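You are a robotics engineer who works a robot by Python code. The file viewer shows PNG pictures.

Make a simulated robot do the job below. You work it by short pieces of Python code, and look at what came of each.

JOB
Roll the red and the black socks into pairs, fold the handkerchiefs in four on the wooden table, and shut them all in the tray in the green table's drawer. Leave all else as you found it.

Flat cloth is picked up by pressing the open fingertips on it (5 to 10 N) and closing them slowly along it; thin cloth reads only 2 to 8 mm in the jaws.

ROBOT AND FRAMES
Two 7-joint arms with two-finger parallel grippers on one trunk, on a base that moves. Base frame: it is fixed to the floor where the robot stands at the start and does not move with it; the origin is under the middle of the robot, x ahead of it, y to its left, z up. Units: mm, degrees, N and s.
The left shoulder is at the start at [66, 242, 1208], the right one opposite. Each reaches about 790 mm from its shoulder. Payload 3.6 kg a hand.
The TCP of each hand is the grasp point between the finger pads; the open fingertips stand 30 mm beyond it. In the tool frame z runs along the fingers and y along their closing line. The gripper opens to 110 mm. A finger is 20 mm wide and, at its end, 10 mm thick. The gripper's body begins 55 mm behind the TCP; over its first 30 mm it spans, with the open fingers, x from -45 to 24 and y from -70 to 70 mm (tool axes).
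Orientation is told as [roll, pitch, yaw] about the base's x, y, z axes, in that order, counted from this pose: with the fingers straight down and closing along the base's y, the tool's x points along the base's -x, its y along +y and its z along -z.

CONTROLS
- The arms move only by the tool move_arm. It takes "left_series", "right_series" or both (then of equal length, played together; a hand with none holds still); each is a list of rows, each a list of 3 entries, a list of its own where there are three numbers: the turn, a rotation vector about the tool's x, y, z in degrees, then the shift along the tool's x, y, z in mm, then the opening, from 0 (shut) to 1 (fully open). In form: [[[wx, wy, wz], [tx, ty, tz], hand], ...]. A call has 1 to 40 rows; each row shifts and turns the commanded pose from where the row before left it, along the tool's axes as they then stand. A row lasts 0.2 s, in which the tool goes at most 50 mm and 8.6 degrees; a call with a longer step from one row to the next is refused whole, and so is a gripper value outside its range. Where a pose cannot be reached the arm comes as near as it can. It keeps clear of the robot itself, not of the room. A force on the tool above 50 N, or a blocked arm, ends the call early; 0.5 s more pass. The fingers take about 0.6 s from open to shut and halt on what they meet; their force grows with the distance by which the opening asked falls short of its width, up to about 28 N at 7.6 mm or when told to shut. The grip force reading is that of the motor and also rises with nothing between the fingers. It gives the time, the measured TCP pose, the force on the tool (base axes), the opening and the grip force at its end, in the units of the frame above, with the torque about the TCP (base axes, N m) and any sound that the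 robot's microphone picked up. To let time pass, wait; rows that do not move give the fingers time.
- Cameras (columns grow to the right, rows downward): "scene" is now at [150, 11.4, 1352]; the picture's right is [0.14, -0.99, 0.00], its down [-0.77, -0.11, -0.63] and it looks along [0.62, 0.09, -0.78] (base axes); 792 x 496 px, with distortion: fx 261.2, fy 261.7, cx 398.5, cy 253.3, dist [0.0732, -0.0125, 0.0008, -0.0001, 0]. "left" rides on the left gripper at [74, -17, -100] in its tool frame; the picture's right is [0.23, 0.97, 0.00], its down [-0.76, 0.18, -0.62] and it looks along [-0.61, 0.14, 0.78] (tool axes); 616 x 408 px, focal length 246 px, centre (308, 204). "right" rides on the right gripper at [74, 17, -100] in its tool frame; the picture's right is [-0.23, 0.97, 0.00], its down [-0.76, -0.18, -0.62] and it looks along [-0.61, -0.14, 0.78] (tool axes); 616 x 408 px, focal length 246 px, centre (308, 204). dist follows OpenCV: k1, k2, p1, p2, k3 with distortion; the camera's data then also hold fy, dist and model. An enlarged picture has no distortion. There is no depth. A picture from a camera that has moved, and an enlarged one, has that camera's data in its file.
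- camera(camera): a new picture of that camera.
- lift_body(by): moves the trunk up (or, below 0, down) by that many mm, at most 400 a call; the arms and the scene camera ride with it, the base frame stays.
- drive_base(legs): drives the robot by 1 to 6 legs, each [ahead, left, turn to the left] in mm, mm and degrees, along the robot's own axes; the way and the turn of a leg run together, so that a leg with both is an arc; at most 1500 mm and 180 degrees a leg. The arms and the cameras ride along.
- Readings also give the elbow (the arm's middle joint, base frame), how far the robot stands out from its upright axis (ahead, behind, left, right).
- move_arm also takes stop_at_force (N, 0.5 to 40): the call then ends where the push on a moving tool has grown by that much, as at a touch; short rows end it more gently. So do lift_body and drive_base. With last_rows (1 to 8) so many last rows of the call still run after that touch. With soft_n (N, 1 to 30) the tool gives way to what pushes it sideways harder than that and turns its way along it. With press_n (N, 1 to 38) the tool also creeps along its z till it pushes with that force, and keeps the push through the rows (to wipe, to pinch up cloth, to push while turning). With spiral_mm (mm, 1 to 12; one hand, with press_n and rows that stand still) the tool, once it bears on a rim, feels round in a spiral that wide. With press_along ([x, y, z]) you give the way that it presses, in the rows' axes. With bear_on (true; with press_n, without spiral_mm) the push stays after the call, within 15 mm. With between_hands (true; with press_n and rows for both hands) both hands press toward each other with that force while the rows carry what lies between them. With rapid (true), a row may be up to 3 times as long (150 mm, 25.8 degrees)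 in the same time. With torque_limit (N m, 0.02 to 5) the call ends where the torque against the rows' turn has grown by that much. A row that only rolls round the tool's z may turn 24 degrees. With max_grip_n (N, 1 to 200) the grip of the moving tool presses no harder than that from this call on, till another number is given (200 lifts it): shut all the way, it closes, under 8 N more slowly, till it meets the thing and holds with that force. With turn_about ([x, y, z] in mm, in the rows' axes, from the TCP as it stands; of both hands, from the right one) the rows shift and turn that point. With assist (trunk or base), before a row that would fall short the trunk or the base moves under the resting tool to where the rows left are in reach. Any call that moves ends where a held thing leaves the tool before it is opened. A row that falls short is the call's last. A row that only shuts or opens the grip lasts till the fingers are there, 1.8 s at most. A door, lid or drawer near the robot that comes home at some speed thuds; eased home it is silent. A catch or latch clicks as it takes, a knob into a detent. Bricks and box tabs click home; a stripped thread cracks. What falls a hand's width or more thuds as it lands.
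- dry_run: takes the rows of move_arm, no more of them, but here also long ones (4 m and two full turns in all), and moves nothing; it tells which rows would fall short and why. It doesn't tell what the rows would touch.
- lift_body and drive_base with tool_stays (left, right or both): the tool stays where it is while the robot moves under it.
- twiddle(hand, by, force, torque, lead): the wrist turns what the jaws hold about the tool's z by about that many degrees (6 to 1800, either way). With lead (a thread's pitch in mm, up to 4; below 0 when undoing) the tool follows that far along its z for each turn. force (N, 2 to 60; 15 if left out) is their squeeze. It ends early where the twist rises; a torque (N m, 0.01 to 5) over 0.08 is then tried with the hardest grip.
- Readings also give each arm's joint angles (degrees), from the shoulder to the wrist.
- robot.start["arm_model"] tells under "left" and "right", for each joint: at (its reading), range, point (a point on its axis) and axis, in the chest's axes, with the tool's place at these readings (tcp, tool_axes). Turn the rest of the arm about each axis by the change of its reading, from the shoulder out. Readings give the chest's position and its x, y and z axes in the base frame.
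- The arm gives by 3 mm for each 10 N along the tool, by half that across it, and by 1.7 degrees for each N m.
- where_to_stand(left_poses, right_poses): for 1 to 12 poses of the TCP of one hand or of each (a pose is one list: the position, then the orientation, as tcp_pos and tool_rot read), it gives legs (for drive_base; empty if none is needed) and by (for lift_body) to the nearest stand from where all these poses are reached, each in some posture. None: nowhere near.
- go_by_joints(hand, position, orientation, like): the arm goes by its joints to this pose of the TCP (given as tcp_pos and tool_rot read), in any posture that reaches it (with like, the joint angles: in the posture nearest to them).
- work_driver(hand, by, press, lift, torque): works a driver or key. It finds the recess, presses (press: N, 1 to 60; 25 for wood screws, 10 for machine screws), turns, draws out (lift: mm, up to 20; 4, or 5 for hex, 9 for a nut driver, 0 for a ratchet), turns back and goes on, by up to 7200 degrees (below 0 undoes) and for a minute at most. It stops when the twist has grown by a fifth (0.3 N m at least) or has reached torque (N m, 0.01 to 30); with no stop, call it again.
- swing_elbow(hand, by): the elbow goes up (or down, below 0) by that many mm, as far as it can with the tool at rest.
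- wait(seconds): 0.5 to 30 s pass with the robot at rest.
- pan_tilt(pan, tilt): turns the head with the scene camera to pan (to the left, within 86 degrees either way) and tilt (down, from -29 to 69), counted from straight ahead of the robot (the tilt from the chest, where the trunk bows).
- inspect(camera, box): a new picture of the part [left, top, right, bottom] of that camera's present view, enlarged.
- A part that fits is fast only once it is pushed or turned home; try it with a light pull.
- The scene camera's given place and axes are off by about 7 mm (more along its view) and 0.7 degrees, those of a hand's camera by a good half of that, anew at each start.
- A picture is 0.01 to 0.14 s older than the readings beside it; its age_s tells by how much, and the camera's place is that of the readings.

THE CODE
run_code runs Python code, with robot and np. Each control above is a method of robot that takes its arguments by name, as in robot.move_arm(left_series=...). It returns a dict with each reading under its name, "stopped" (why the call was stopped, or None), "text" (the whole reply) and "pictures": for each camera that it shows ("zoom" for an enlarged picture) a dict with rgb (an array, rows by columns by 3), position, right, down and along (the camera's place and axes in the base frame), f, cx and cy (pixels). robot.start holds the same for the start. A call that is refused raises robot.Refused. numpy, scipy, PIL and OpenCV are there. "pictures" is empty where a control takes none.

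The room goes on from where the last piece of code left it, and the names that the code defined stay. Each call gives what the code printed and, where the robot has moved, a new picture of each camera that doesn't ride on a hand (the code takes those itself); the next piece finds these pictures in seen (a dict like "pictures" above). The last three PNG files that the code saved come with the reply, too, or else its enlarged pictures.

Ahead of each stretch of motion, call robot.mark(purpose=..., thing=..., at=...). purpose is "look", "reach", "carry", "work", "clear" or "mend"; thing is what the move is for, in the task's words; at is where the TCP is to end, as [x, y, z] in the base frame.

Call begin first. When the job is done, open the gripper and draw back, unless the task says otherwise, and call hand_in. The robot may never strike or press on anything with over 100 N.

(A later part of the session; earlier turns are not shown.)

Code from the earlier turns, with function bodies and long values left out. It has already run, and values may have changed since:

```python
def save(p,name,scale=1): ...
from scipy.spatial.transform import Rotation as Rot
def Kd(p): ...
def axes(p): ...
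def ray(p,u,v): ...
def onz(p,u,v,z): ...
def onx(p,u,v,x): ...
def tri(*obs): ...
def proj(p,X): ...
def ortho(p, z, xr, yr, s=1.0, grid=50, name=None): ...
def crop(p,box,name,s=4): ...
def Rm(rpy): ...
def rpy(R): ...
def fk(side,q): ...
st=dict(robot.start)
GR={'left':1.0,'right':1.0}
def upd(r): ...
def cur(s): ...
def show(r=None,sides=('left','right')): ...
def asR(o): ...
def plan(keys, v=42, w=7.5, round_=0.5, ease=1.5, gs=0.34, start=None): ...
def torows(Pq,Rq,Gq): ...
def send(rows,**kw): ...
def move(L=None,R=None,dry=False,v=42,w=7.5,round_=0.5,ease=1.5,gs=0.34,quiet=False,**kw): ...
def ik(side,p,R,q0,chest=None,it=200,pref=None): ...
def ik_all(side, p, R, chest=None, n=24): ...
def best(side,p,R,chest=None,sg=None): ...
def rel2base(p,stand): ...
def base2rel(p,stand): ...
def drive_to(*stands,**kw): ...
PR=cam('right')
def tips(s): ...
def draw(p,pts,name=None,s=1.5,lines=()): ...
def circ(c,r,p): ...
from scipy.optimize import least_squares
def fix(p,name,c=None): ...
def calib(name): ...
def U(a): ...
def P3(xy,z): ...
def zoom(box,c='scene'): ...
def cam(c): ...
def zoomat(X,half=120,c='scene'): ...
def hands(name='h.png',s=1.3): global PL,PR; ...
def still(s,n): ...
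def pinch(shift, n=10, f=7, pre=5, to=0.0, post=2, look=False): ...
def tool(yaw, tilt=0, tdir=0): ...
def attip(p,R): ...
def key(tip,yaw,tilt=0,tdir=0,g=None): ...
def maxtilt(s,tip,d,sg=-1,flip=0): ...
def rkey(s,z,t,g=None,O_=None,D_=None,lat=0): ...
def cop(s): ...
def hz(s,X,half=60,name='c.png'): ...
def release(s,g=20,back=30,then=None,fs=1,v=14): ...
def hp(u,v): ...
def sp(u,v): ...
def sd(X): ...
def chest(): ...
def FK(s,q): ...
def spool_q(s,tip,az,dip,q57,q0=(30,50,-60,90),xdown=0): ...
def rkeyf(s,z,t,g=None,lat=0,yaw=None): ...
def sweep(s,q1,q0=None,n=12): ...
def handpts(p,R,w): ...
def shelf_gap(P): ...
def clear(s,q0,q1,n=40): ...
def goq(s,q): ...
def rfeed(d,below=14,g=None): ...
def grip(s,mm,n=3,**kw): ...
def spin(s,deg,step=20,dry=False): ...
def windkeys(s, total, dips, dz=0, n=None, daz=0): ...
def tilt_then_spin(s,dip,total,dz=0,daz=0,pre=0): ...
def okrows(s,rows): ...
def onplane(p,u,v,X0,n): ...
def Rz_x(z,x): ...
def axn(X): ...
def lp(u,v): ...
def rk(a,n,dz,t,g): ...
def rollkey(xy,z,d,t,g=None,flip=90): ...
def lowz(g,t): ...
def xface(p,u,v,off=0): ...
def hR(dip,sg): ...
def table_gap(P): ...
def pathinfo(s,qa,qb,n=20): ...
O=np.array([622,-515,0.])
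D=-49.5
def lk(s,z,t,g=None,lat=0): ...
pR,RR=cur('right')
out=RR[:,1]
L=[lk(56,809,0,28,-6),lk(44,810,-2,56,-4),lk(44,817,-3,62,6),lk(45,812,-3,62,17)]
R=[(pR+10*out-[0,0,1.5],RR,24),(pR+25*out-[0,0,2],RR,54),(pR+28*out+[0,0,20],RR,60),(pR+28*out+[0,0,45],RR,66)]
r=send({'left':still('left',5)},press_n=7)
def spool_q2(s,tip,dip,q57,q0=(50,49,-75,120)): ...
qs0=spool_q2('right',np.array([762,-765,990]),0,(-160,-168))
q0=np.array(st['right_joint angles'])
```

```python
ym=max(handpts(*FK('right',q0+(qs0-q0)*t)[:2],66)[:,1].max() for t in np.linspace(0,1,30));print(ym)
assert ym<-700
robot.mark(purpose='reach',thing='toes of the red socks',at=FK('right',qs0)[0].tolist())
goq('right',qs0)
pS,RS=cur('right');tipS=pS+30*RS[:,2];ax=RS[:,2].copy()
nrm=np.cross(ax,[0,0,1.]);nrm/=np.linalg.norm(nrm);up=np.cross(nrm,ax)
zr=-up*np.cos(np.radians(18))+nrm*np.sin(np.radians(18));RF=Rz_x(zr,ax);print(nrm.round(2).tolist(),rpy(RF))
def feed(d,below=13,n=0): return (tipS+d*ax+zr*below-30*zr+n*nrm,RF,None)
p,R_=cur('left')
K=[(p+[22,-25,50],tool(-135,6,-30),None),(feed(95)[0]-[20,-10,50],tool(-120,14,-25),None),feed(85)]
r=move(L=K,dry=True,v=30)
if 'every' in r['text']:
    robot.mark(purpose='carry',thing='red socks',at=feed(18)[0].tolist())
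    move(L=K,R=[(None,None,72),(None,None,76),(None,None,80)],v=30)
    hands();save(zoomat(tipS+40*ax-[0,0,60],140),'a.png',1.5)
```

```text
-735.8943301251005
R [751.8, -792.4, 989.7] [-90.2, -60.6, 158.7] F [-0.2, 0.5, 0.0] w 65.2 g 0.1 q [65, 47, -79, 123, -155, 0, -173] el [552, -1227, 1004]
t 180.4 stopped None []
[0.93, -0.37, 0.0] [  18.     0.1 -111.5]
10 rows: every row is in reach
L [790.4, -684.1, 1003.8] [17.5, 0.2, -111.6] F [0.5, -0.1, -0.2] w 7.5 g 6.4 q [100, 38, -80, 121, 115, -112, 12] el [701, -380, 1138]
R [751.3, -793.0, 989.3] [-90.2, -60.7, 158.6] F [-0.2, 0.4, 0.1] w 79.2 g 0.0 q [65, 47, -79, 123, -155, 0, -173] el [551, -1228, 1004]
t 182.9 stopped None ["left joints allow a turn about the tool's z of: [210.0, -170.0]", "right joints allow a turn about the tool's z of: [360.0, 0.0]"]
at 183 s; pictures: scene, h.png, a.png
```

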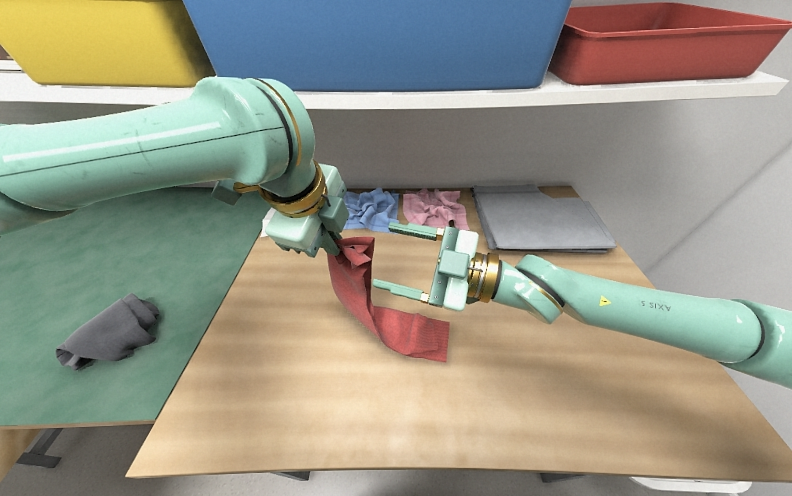

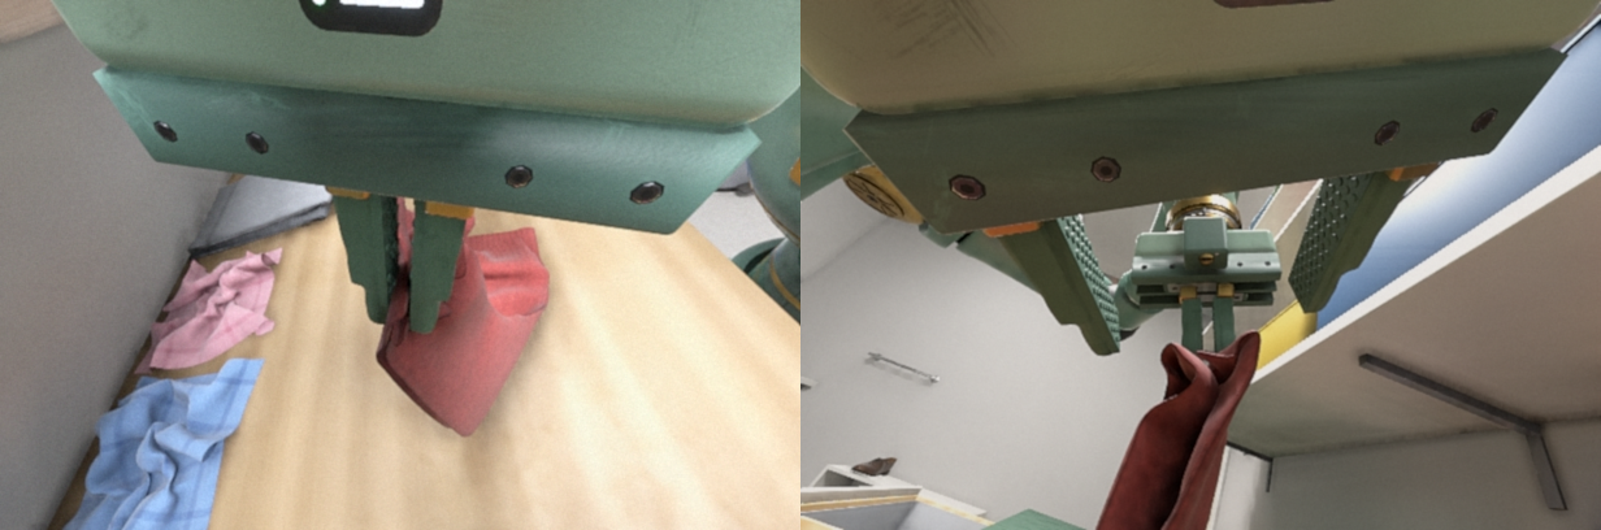

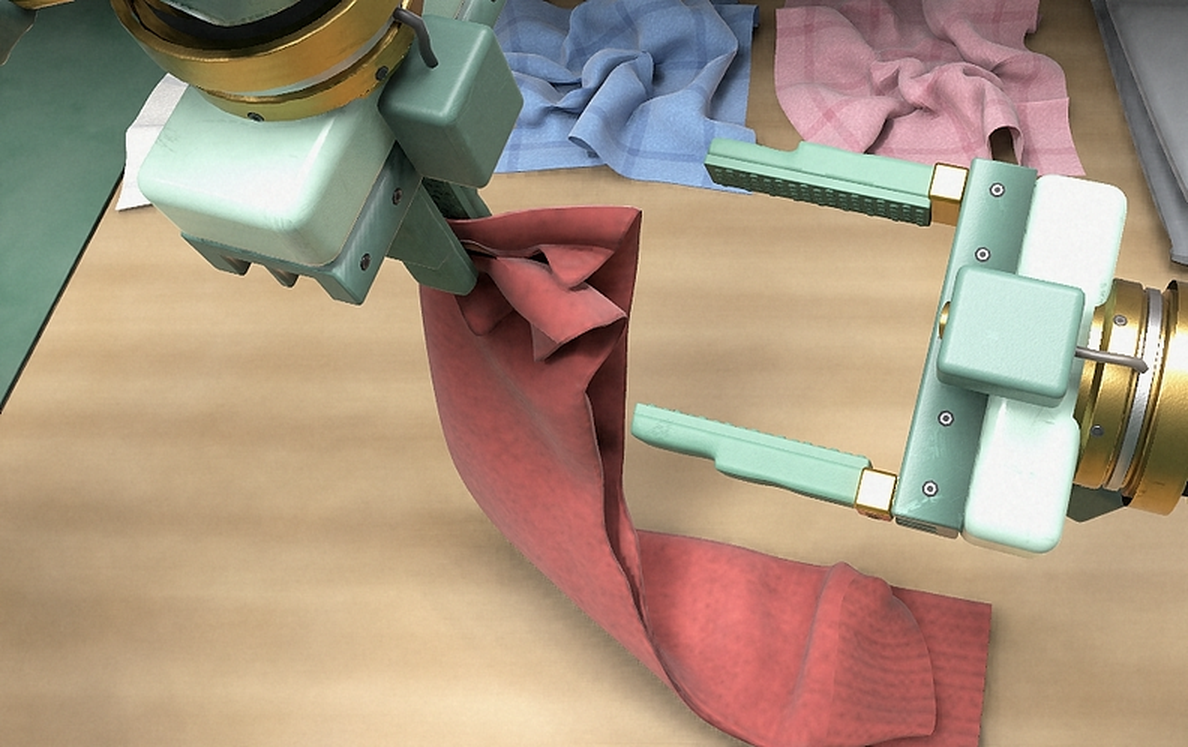

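```python
Zs=zoomat(tipS+40*ax-[0,0,60],140)
def rp(u,v): return (PR,615-(u-801)/1.3,407-v/1.3)
def axn(X): d=X-tipS;return 'ax %.0f n %.0f dz %.0f | tool x %.0f y %.0f'%(d@ax,d@nrm,d@up,d@RS[:,0],d@RS[:,1])
for nme,a,b in (('C pleat',(640,210),(1256,334)),('D pleat',(625,317),(1170,345)),('D tip',(537,358),(1166,398))):
    X,e=tri((Zs,a[0]/1.5,a[1]/1.5),rp(*b));print(nme,axn(X),e)
print('feeder tip',axn(cur('left')[0]+30*cur('left')[1][:,2]))
hz('right',tipS+25*ax,45);
```

```text
C pleat ax 23 n 23 dz 7 | tool x 5 y -24 [0.8, 0.8]
D pleat ax 17 n -12 dz -11 | tool x 4 y 16 [3.5, 3.5]
D tip ax 48 n -16 dz -30 | tool x 18 y 29 [2.4, 2.4]
feeder tip ax 85 n 5 dz -15 | tool x 15 y 3
at 183 s; pictures: c.png
```

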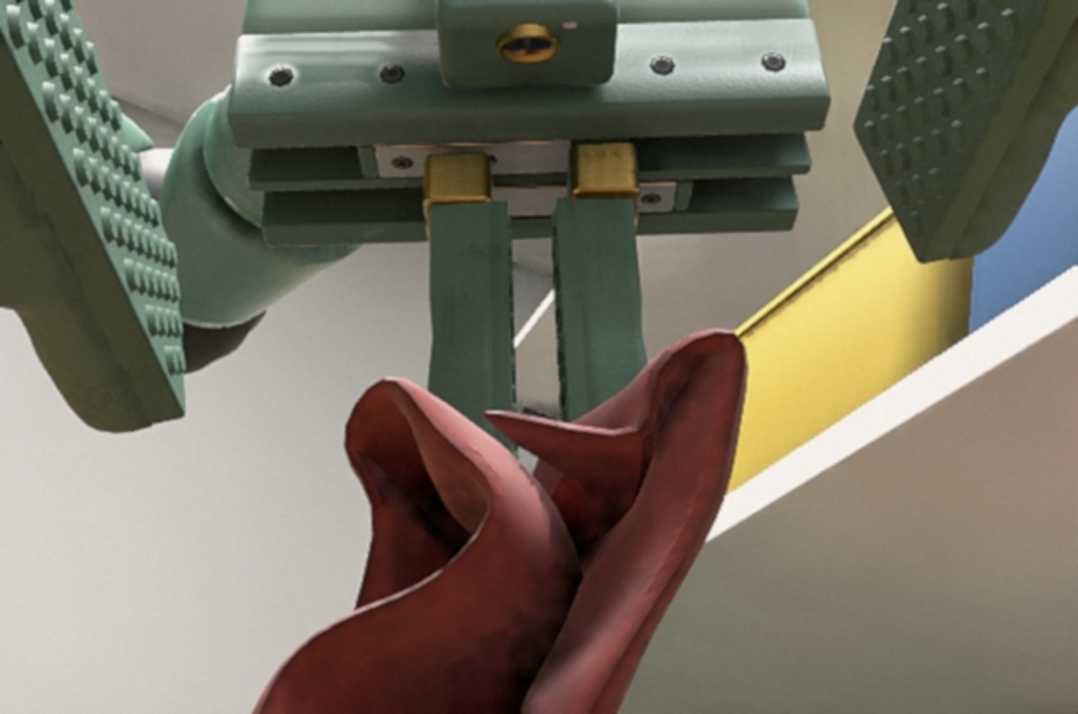

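```python
RF2=Rz_x(zr*np.cos(np.radians(10))-ax*np.sin(np.radians(10)),ax)
def feed2(d,below=5,n=-3): return (attip(tipS+d*ax+zr*below+n*nrm,RF2),RF2,None)
robot.mark(purpose='carry',thing='red socks',at=feed2(16)[0].tolist())
move(L=[feed2(70),feed2(16)],v=20)
hz('right',tipS-15*ax,55,'b.png')
grip('right',0)
hands();save(zoomat(tipS-10*ax-[0,0,40],110),'a.png',1.5)
```

```text
L [761.0, -741.2, 1013.0] [18.2, -9.6, -114.4] F [0.0, 0.2, -0.5] w 7.5 g 6.6 q [98, 32, -76, 121, 114, -105, 14] el [713, -406, 1130]
t 184.7 stopped None ["left joints allow a turn about the tool's z of: [210.0, -170.0]"]
R [750.9, -792.7, 989.3] [-90.0, -60.8, 158.6] F [-2.6, 1.1, -1.7] w 8.0 g 27.9 q [65, 47, -79, 123, -155, 0, -173] el [552, -1228, 1004]
t 190.4 stopped None ["right joints allow a turn about the tool's z of: [360.0, 0.0]"]
at 191 s; pictures: scene, b.png, h.png, a.png
```

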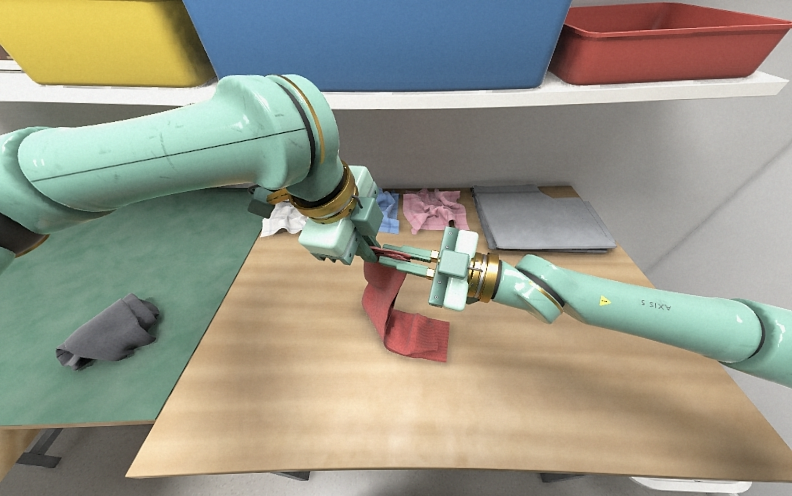

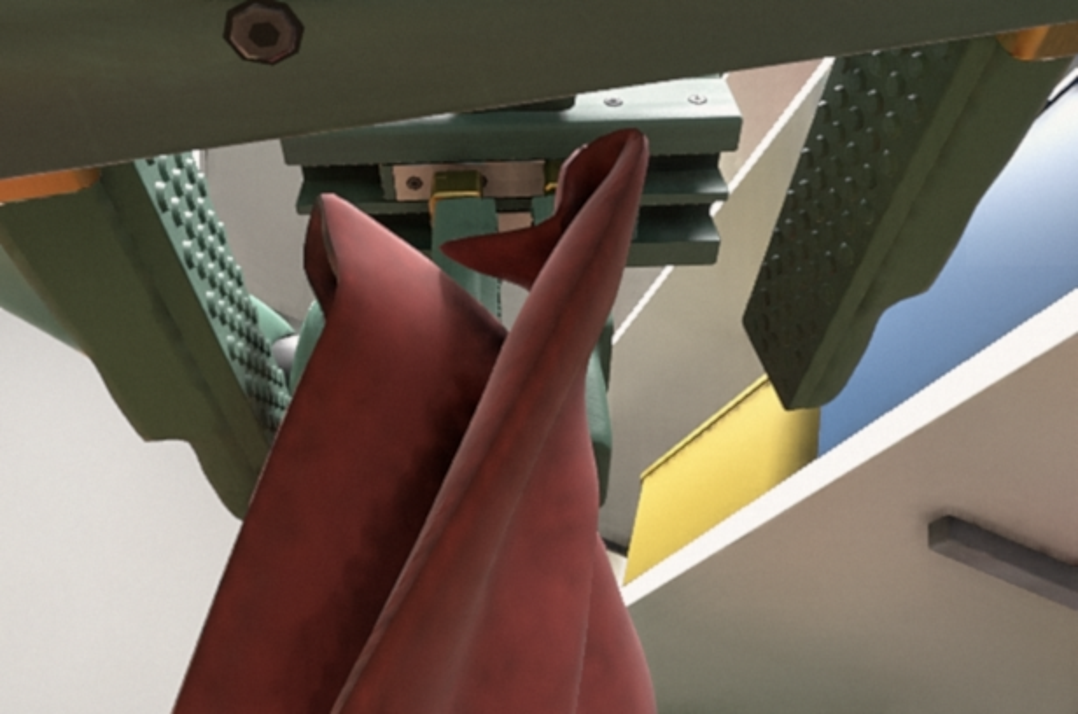

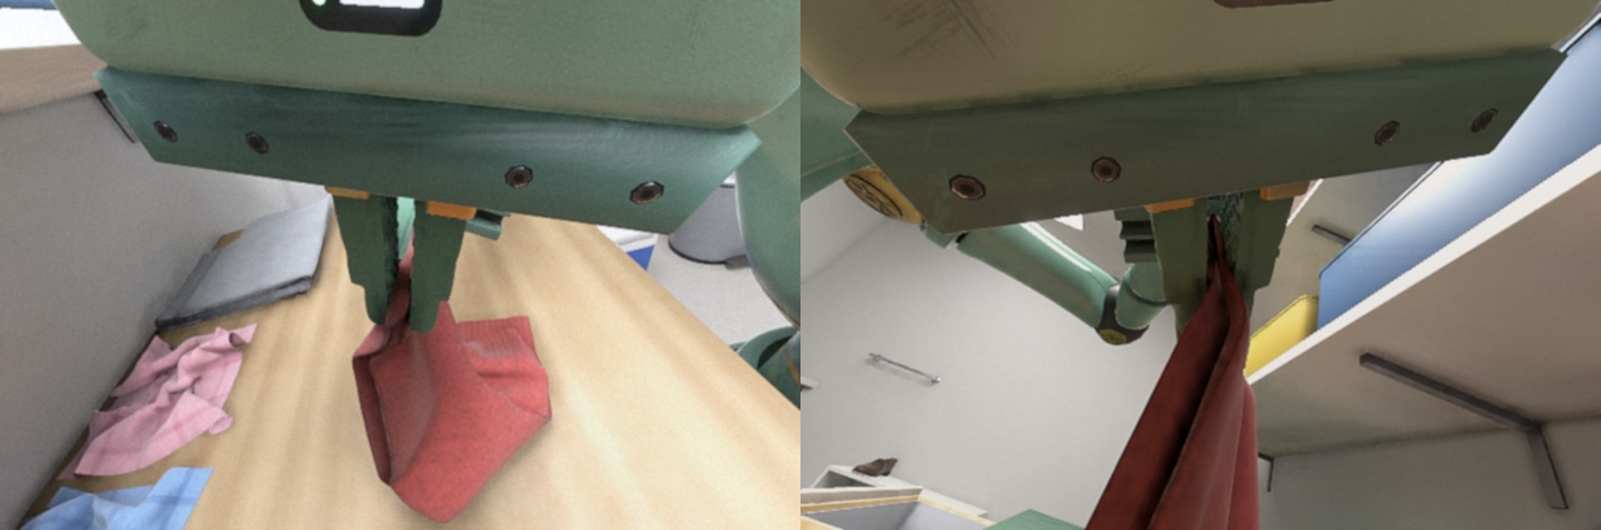

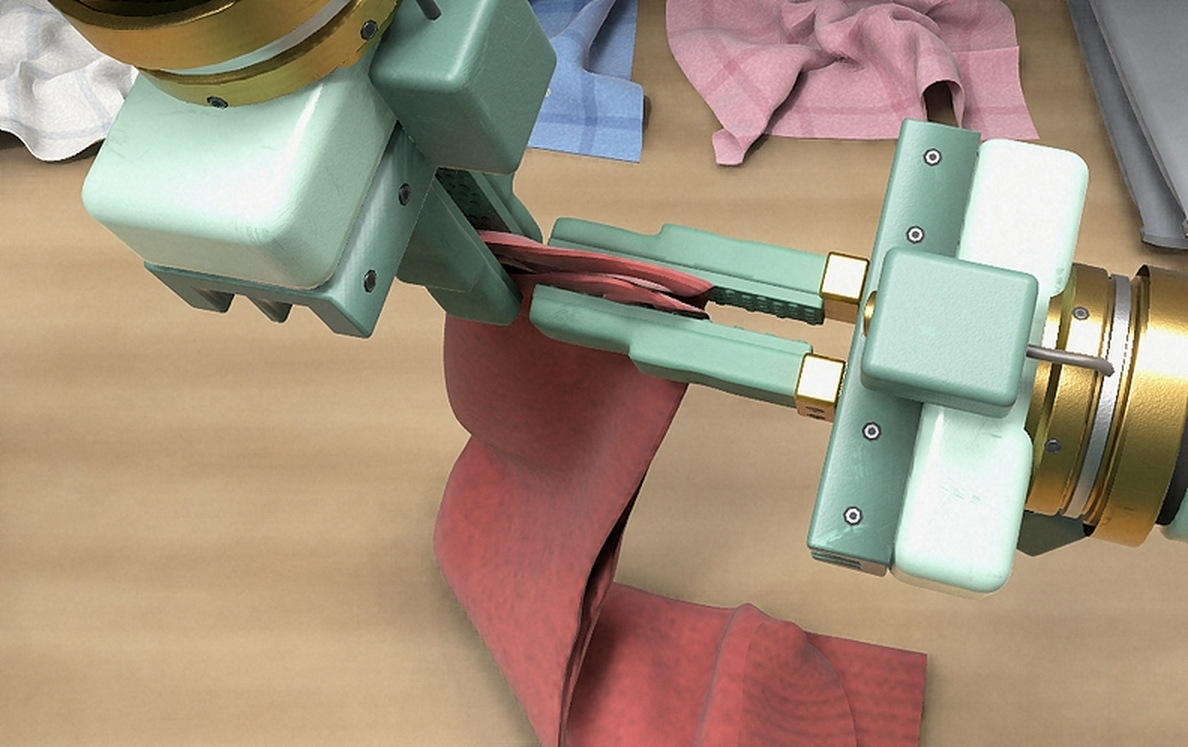

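```python
p,R_=cur('left')
robot.mark(purpose='clear',thing='red socks',at=(p+70*ax+[0,0,50]).tolist())
move(L=[(p+4*ax,None,30),(p+40*ax+[0,0,20],None,55),(p+75*ax+[0,0,35],RF,70)],v=[6,25,25])
print(okrows('right',[[[0,0,22],[0,0,0],0]]*31))
robot.mark(purpose='work',thing='red socks',at=cur('right')[0].tolist())
spin('right',200)
hands();save(zoomat(tipS-10*ax-[0,0,40],110),'a.png',1.5)
```

```text
L [789.0, -670.7, 1048.4] [18.0, 0.4, -111.8] F [0.2, -0.2, -0.2] w 70.0 g 0.1 q [106, 40, -78, 120, 123, -115, 12] el [694, -370, 1168]
t 193.1 stopped None ["left joints allow a turn about the tool's z of: [210.0, -200.0]"]
(30, 'joint 5, 7 at its end ')
R [751.8, -792.8, 989.3] [89.7, 80.5, -21.9] F [0.0, -0.2, -0.3] w 7.0 g 28.1 q [48, 42, -58, 123, -98, 17, -46] el [521, -1206, 946]
t 195.8 stopped None ["right joints allow a turn about the tool's z of: [250.0, -200.0]"]
at 197 s; pictures: scene, h.png, a.png
```

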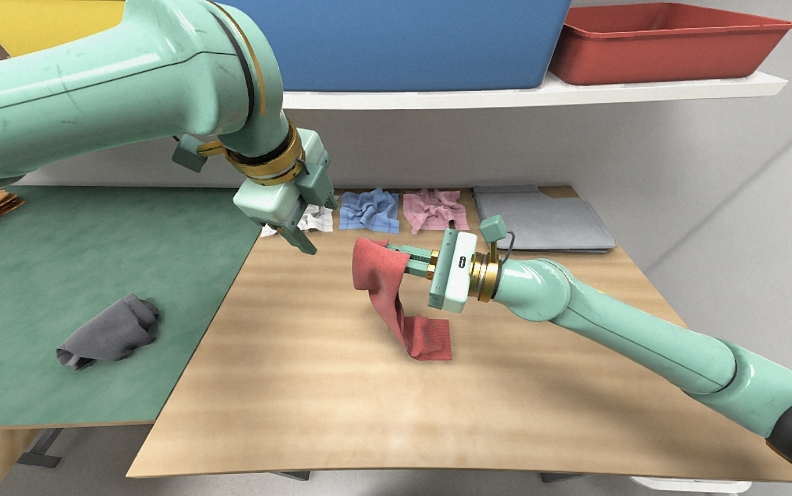

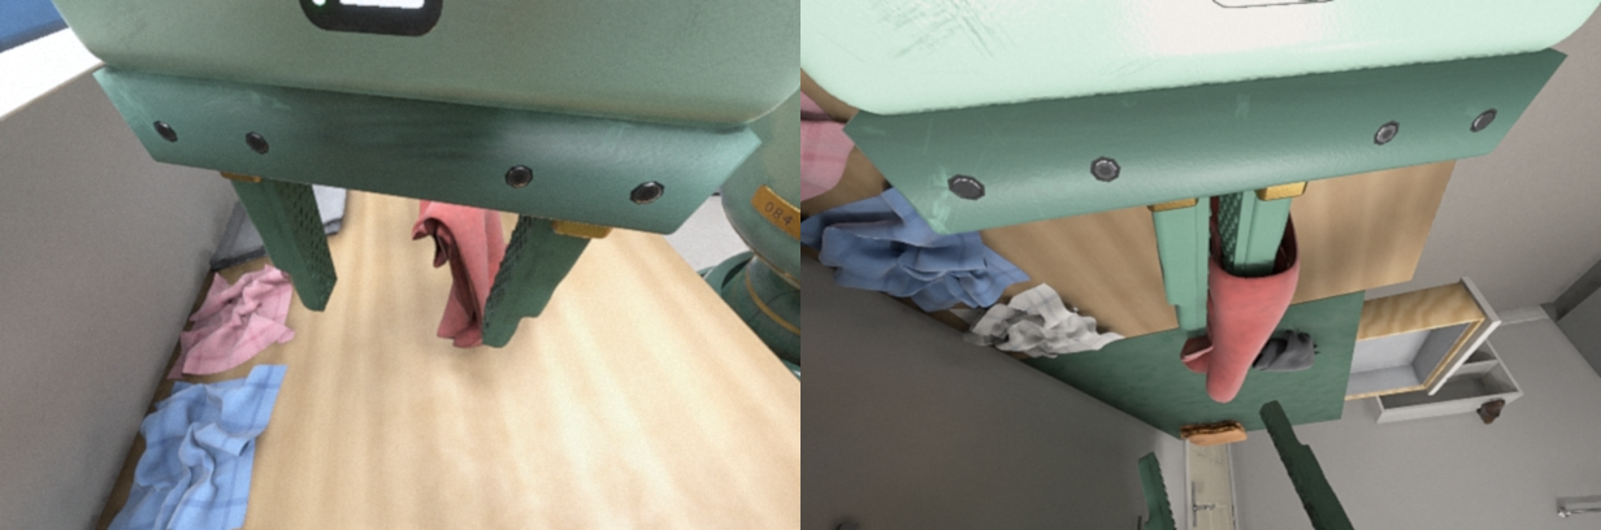

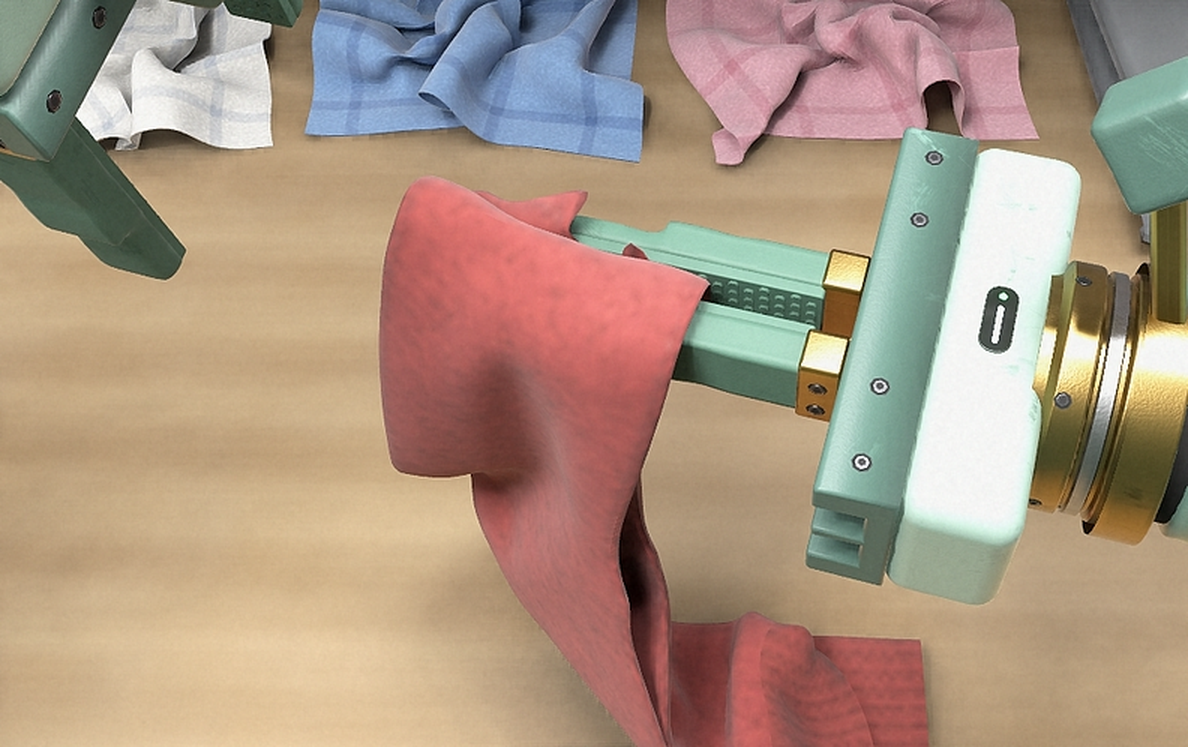

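```python
def windplan(s,segs):
    # segs: (dip, daz, dz, spin)
    p,R=cur(s);rows=[]
    for dip,daz,dz,sp in segs:
        if dip or daz or dz:
            tip=p+30*R[:,2]+[0,0,dz];h=np.cross([0,0,1.],R[:,2]);h/=np.linalg.norm(h)
            Rn=Rot.from_rotvec([0,0,np.radians(daz)]).as_matrix()@Rot.from_rotvec(h*np.radians(dip)).as_matrix()@R
            rw,_=plan({s:[(tip-30*Rn[:,2],Rn,None)]},v=20,w=8.3,ease=0.3,start={s:(p,R,GR[s])});rows+=rw[s];p,R=tip-30*Rn[:,2],Rn
        n=int(np.ceil(abs(sp)/22.01))
        if n: rows+=[[[0,0,sp/n],[0,0,0],GR[s]]]*n;R=R@Rot.from_rotvec([0,0,np.radians(sp)]).as_matrix()
    return rows
for a1 in (0,3,6,9):
    for a2 in (-20,-28):
        rows=windplan('right',[(0,a1,0,352),(3,a2,0,154)]);print(a1,a2,len(rows),okrows('right',rows))
```

```text
0 -20 26 (11, 'the arm would meet the')
0 -28 27 (11, 'the arm would meet the')
3 -20 27 (26, 'joint 5, 7 at its end ')
3 -28 28 (28, '')
6 -20 28 (27, 'joint 5, 7 at its end ')
6 -28 29 (28, 'joint 5, 7 at its end ')
9 -20 28 (26, 'joint 5, 7 at its end ')
9 -28 29 (28, 'joint 5, 7 at its end ')
at 199 s; pictures: scene
```

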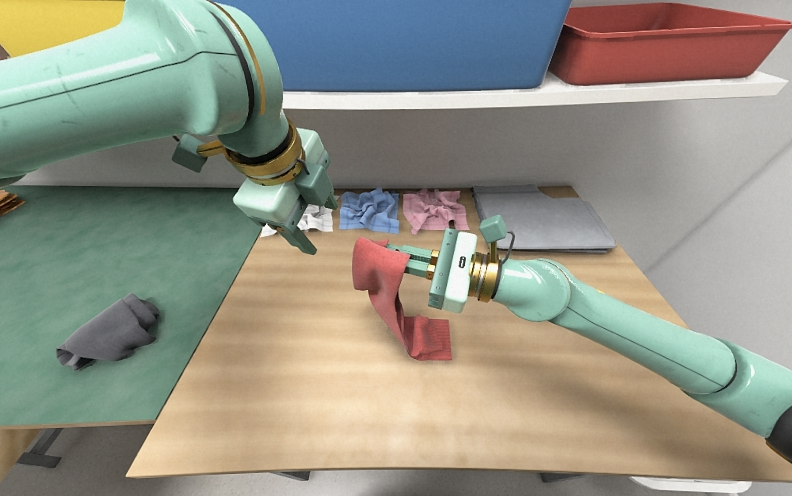

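```python
rows=windplan('right',[(2,5,0,242)]);print(okrows('right',rows),len(rows))
r=send({'right':rows});show(r,('right',))
hands();save(zoomat(tipS-10*ax-[0,0,40],110),'a.png',1.5)
```

```text
(12, '') 12
R [754.4, -794.0, 991.1] [87.2, -37.2, -14.8] F [-0.2, -0.1, 0.0] w 6.5 g 28.0 q [75, 47, -86, 120, -3, 7, 118] el [568, -1231, 1034]
t 204.4 stopped None ["right joints allow a turn about the tool's z of: [130.0, -350.0]"]
at 205 s; pictures: scene, h.png, a.png
```

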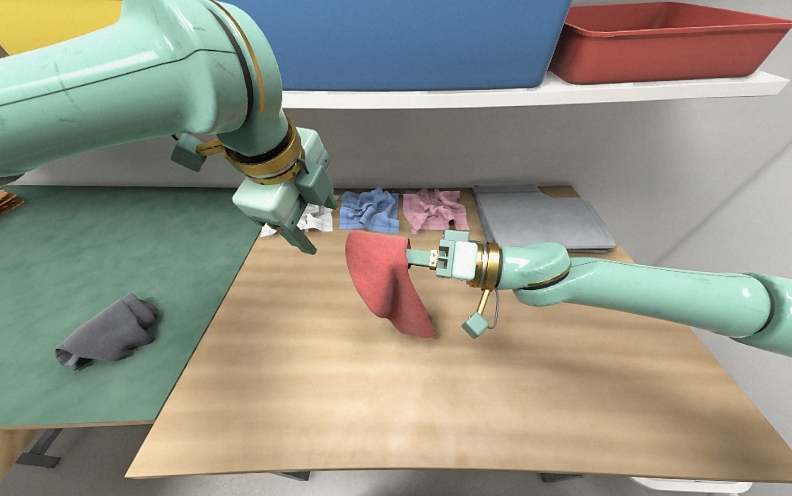

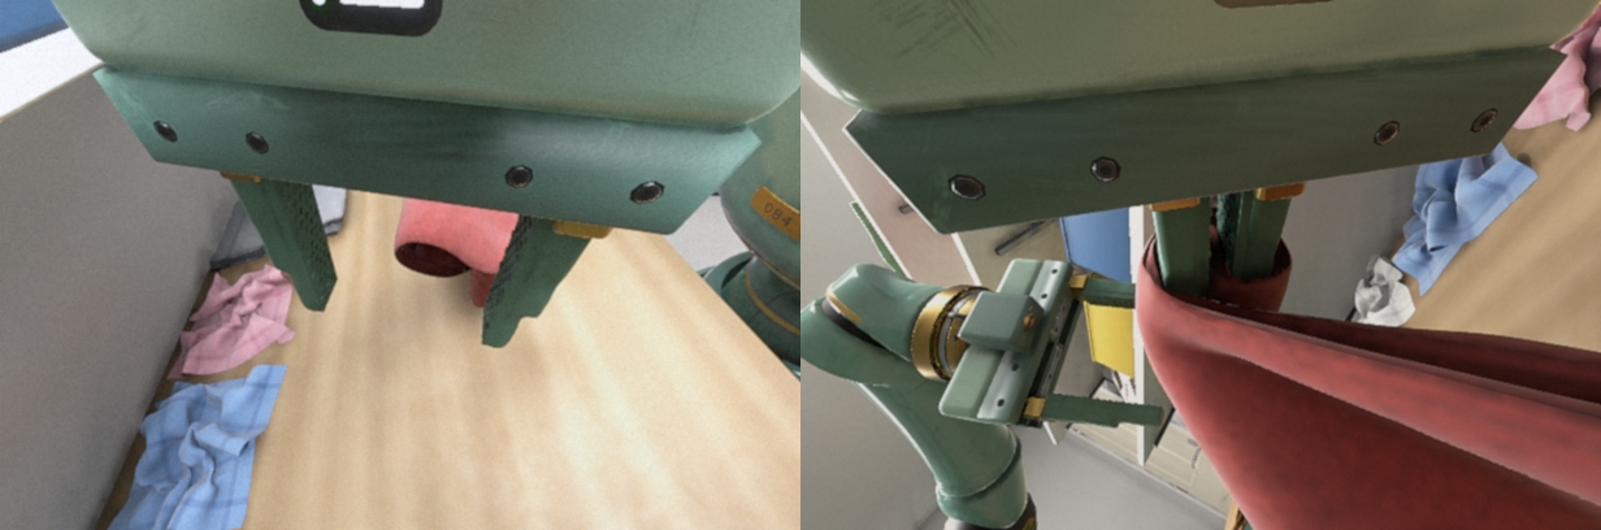

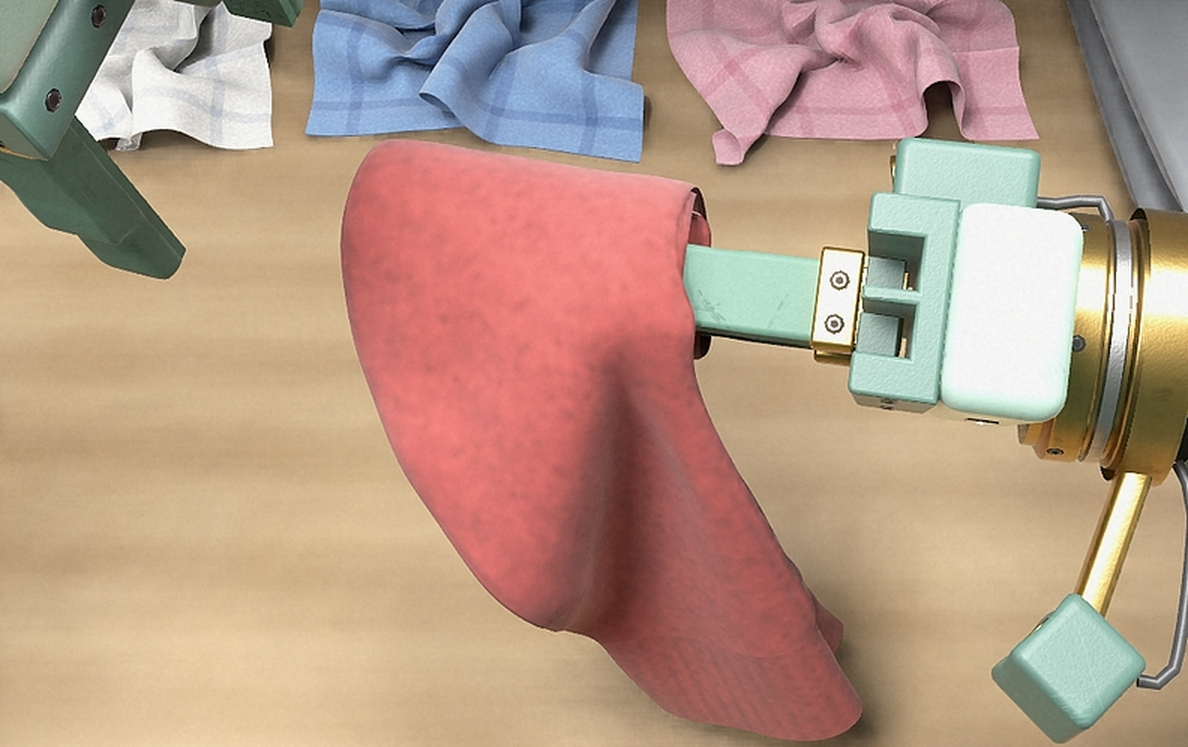

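```python
res=[]
for d1 in (12,16):
  for a1 in (0,-8,-16):
    for a2,sp in ((-25,264),(-32,264)):
        rows=windplan('right',[(d1,a1,0,110),(0,a2-a1,0,sp-110)]);n,why=okrows('right',rows)
        tot=sum(r[0][2] for r in rows[:n] if abs(r[0][2])>10);print(d1,a1,a2,len(rows),n,round(tot),why)
```

```text
12 0 -25 18 16 220 joint 5, 7 at its end 
12 0 -32 19 19 264 
12 -8 -25 18 11 110 the arm would meet the
12 -8 -32 19 12 110 the arm would meet the
12 -16 -25 17 10 110 the arm would meet the
12 -16 -32 18 11 110 the arm would meet the
16 0 -25 19 17 220 joint 5, 7 at its end 
16 0 -32 20 19 242 joint 5, 7 at its end 
16 -8 -25 18 11 110 the arm would meet the
16 -8 -32 19 11 110 the arm would meet the
16 -16 -25 18 11 110 the arm would meet the
16 -16 -32 19 11 110 the arm would meet the
at 208 s; pictures: scene
```

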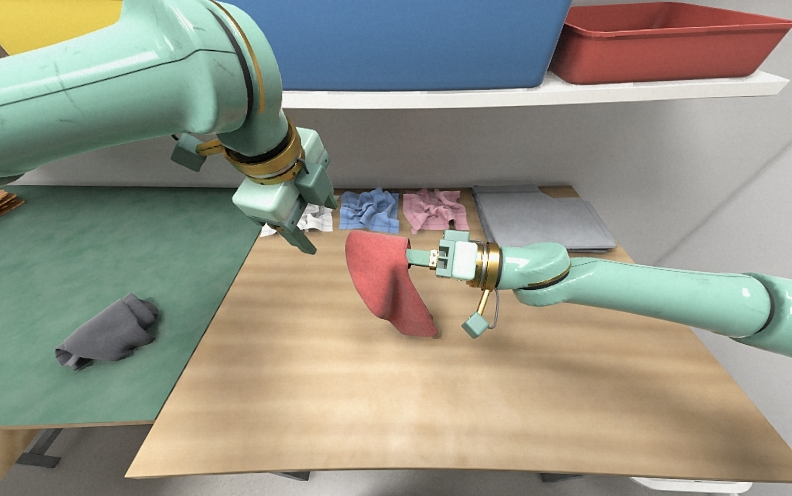

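```python
rows=windplan('right',[(12,0,0,110)])
r=send({'right':rows});show(r,('right',))
save(zoomat(tipS-10*ax-[0,0,40],110),'b.png',1.2)
for d2 in (0,-5):
  for a2 in (-22,-27,-32):
    rows=windplan('right',[(d2,a2,0,176)]);n,why=okrows('right',rows)
    print(d2,a2,round(sum(r[0][2] for r in rows[:n] if abs(r[0][2])>10)),why)
```

```text
R [753.9, -793.3, 996.6] [50.8, 67.7, -53.8] F [-0.1, 0.2, -0.4] w 6.5 g 27.5 q [94, 46, -101, 123, 81, -4, 160] el [591, -1231, 1103]
t 209.4 stopped None ["right joints allow a turn about the tool's z of: [90.0, -360.0]"]
0 -22 0 the arm would meet the
0 -27 0 the arm would meet the
0 -32 0 the arm would meet the
-5 -22 0 the arm would meet the
-5 -27 0 the arm would meet the
-5 -32 0 the arm would meet the
at 210 s; pictures: scene, b.png
```

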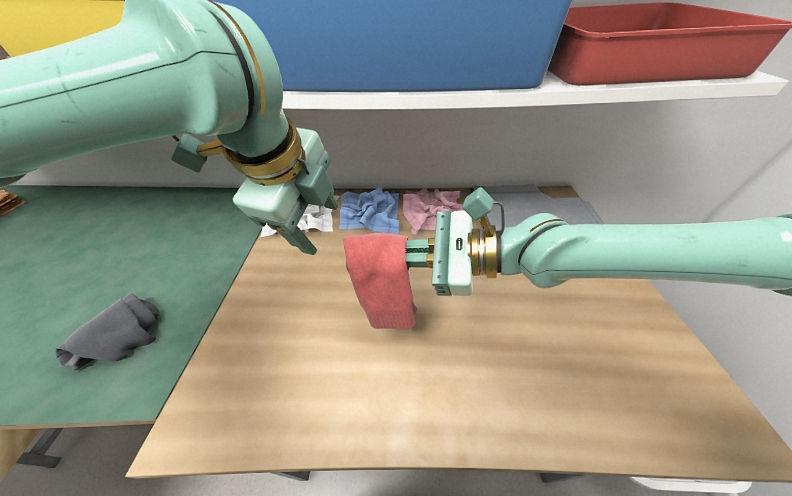

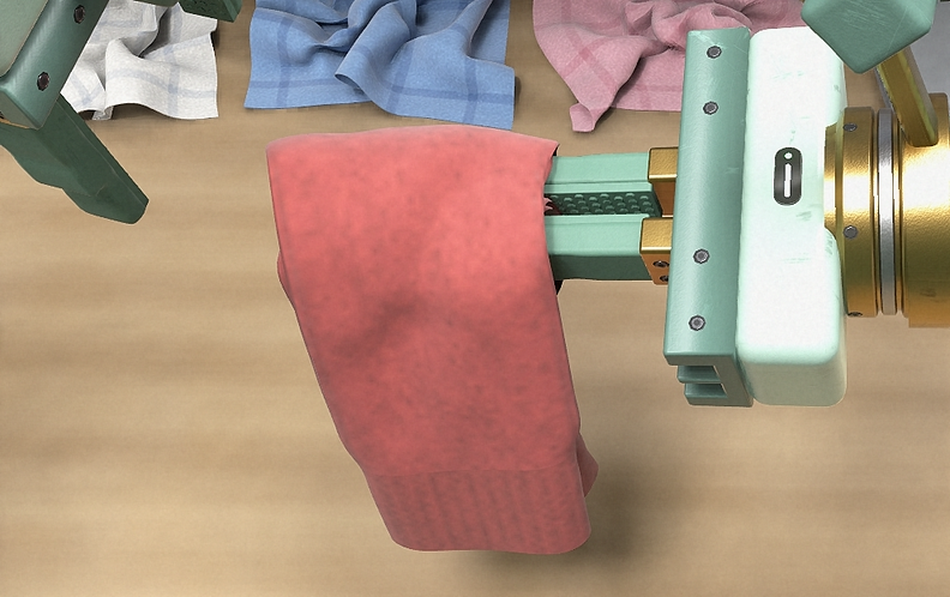

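```python
for d2 in (0,-6):
  for a2 in (0,6,14,22,30):
    rows=windplan('right',[(d2,a2,0,176)]);n,why=okrows('right',rows)
    print(d2,a2,round(sum(r[0][2] for r in rows[:n] if abs(r[0][2])>10)),why)
for a2 in (-10,-20,-28):
    rows=windplan('right',[(-8,0,0,44),(3,a2,0,132)]);n,why=okrows('right',rows)
    print('b',a2,round(sum(r[0][2] for r in rows[:n] if abs(r[0][2])>10)),why)
```

```text
0 0 88 joint 5, 7 at its end 
0 6 88 joint 5, 7 at its end 
0 14 88 joint 5, 7 at its end 
0 22 66 joint 5, 7 at its end 
0 30 66 joint 5, 7 at its end 
-6 0 88 joint 5, 7 at its end 
-6 6 88 joint 5, 7 at its end 
-6 14 88 joint 5, 7 at its end 
-6 22 66 joint 5, 7 at its end 
-6 30 66 joint 5, 7 at its end 
b -10 110 joint 5, 7 at its end 
b -20 110 joint 5, 7 at its end 
b -28 132 joint 5, 7 at its end
at 210 s; pictures: scene
```

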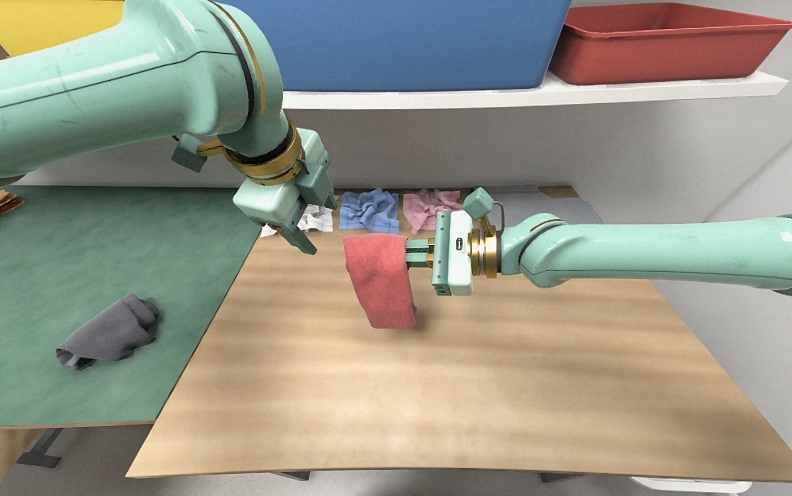

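```python
rows=windplan('right',[(-8,0,0,44)]);r=send({'right':rows});show(r,('right',))
best_=None
for a2 in (-22,-28):
    rows=windplan('right',[(4,a2,0,0)])+[[[0,0,12],[0,0,0],0]]*11;n,why=okrows('right',rows);tot=round(sum(r[0][2] for r in rows[:n] if abs(r[0][2])>10));print(a2,tot,why)
    if best_ is None or tot>best_[1]+6: best_=(a2,tot)
if best_[1]>40:
    rows=windplan('right',[(4,best_[0],0,best_[1])]);r=send({'right':rows});show(r,('right',))
pS,RS=cur('right');tipS=pS+30*RS[:,2];ax=RS[:,2].copy();nrm=np.cross(ax,[0,0,1.]);nrm/=np.linalg.norm(nrm);up=np.cross(nrm,ax)
hands();Zs=zoomat(tipS+5*ax-[0,0,30],100);save(Zs,'a.png',1.5);Zh=hz('left',tipS+30*ax-[0,0,30],75);print(tipS,ax.round(2).tolist(),RS[:,1].round(2).tolist())
```

```text
R [753.8, -792.9, 992.3] [-77.1, 62.7, 174.9] F [0.4, -0.4, -0.6] w 6.5 g 28.3 q [75, 47, -85, 121, 126, -7, 152] el [569, -1232, 1036]
t 212.0 stopped None ["right joints allow a turn about the tool's z of: [50.0, -350.0]"]
-22 84 joint 5, 7 at its end 
-28 96 joint 5, 7 at its end 
R [741.3, -786.4, 995.2] [-78.3, -32.0, 128.9] F [0.0, 0.1, -0.7] w 6.5 g 28.2 q [65, 41, -80, 138, 162, 54, 173] el [569, -1203, 990]
t 214.6 stopped None ["right joints allow a turn about the tool's z of: [0.0, -360.0]"]
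[ 762.1 -765.4  990. ] [0.69, 0.7, -0.17] [-0.48, 0.28, -0.83]
at 216 s; pictures: scene, h.png, a.png, c.png
```

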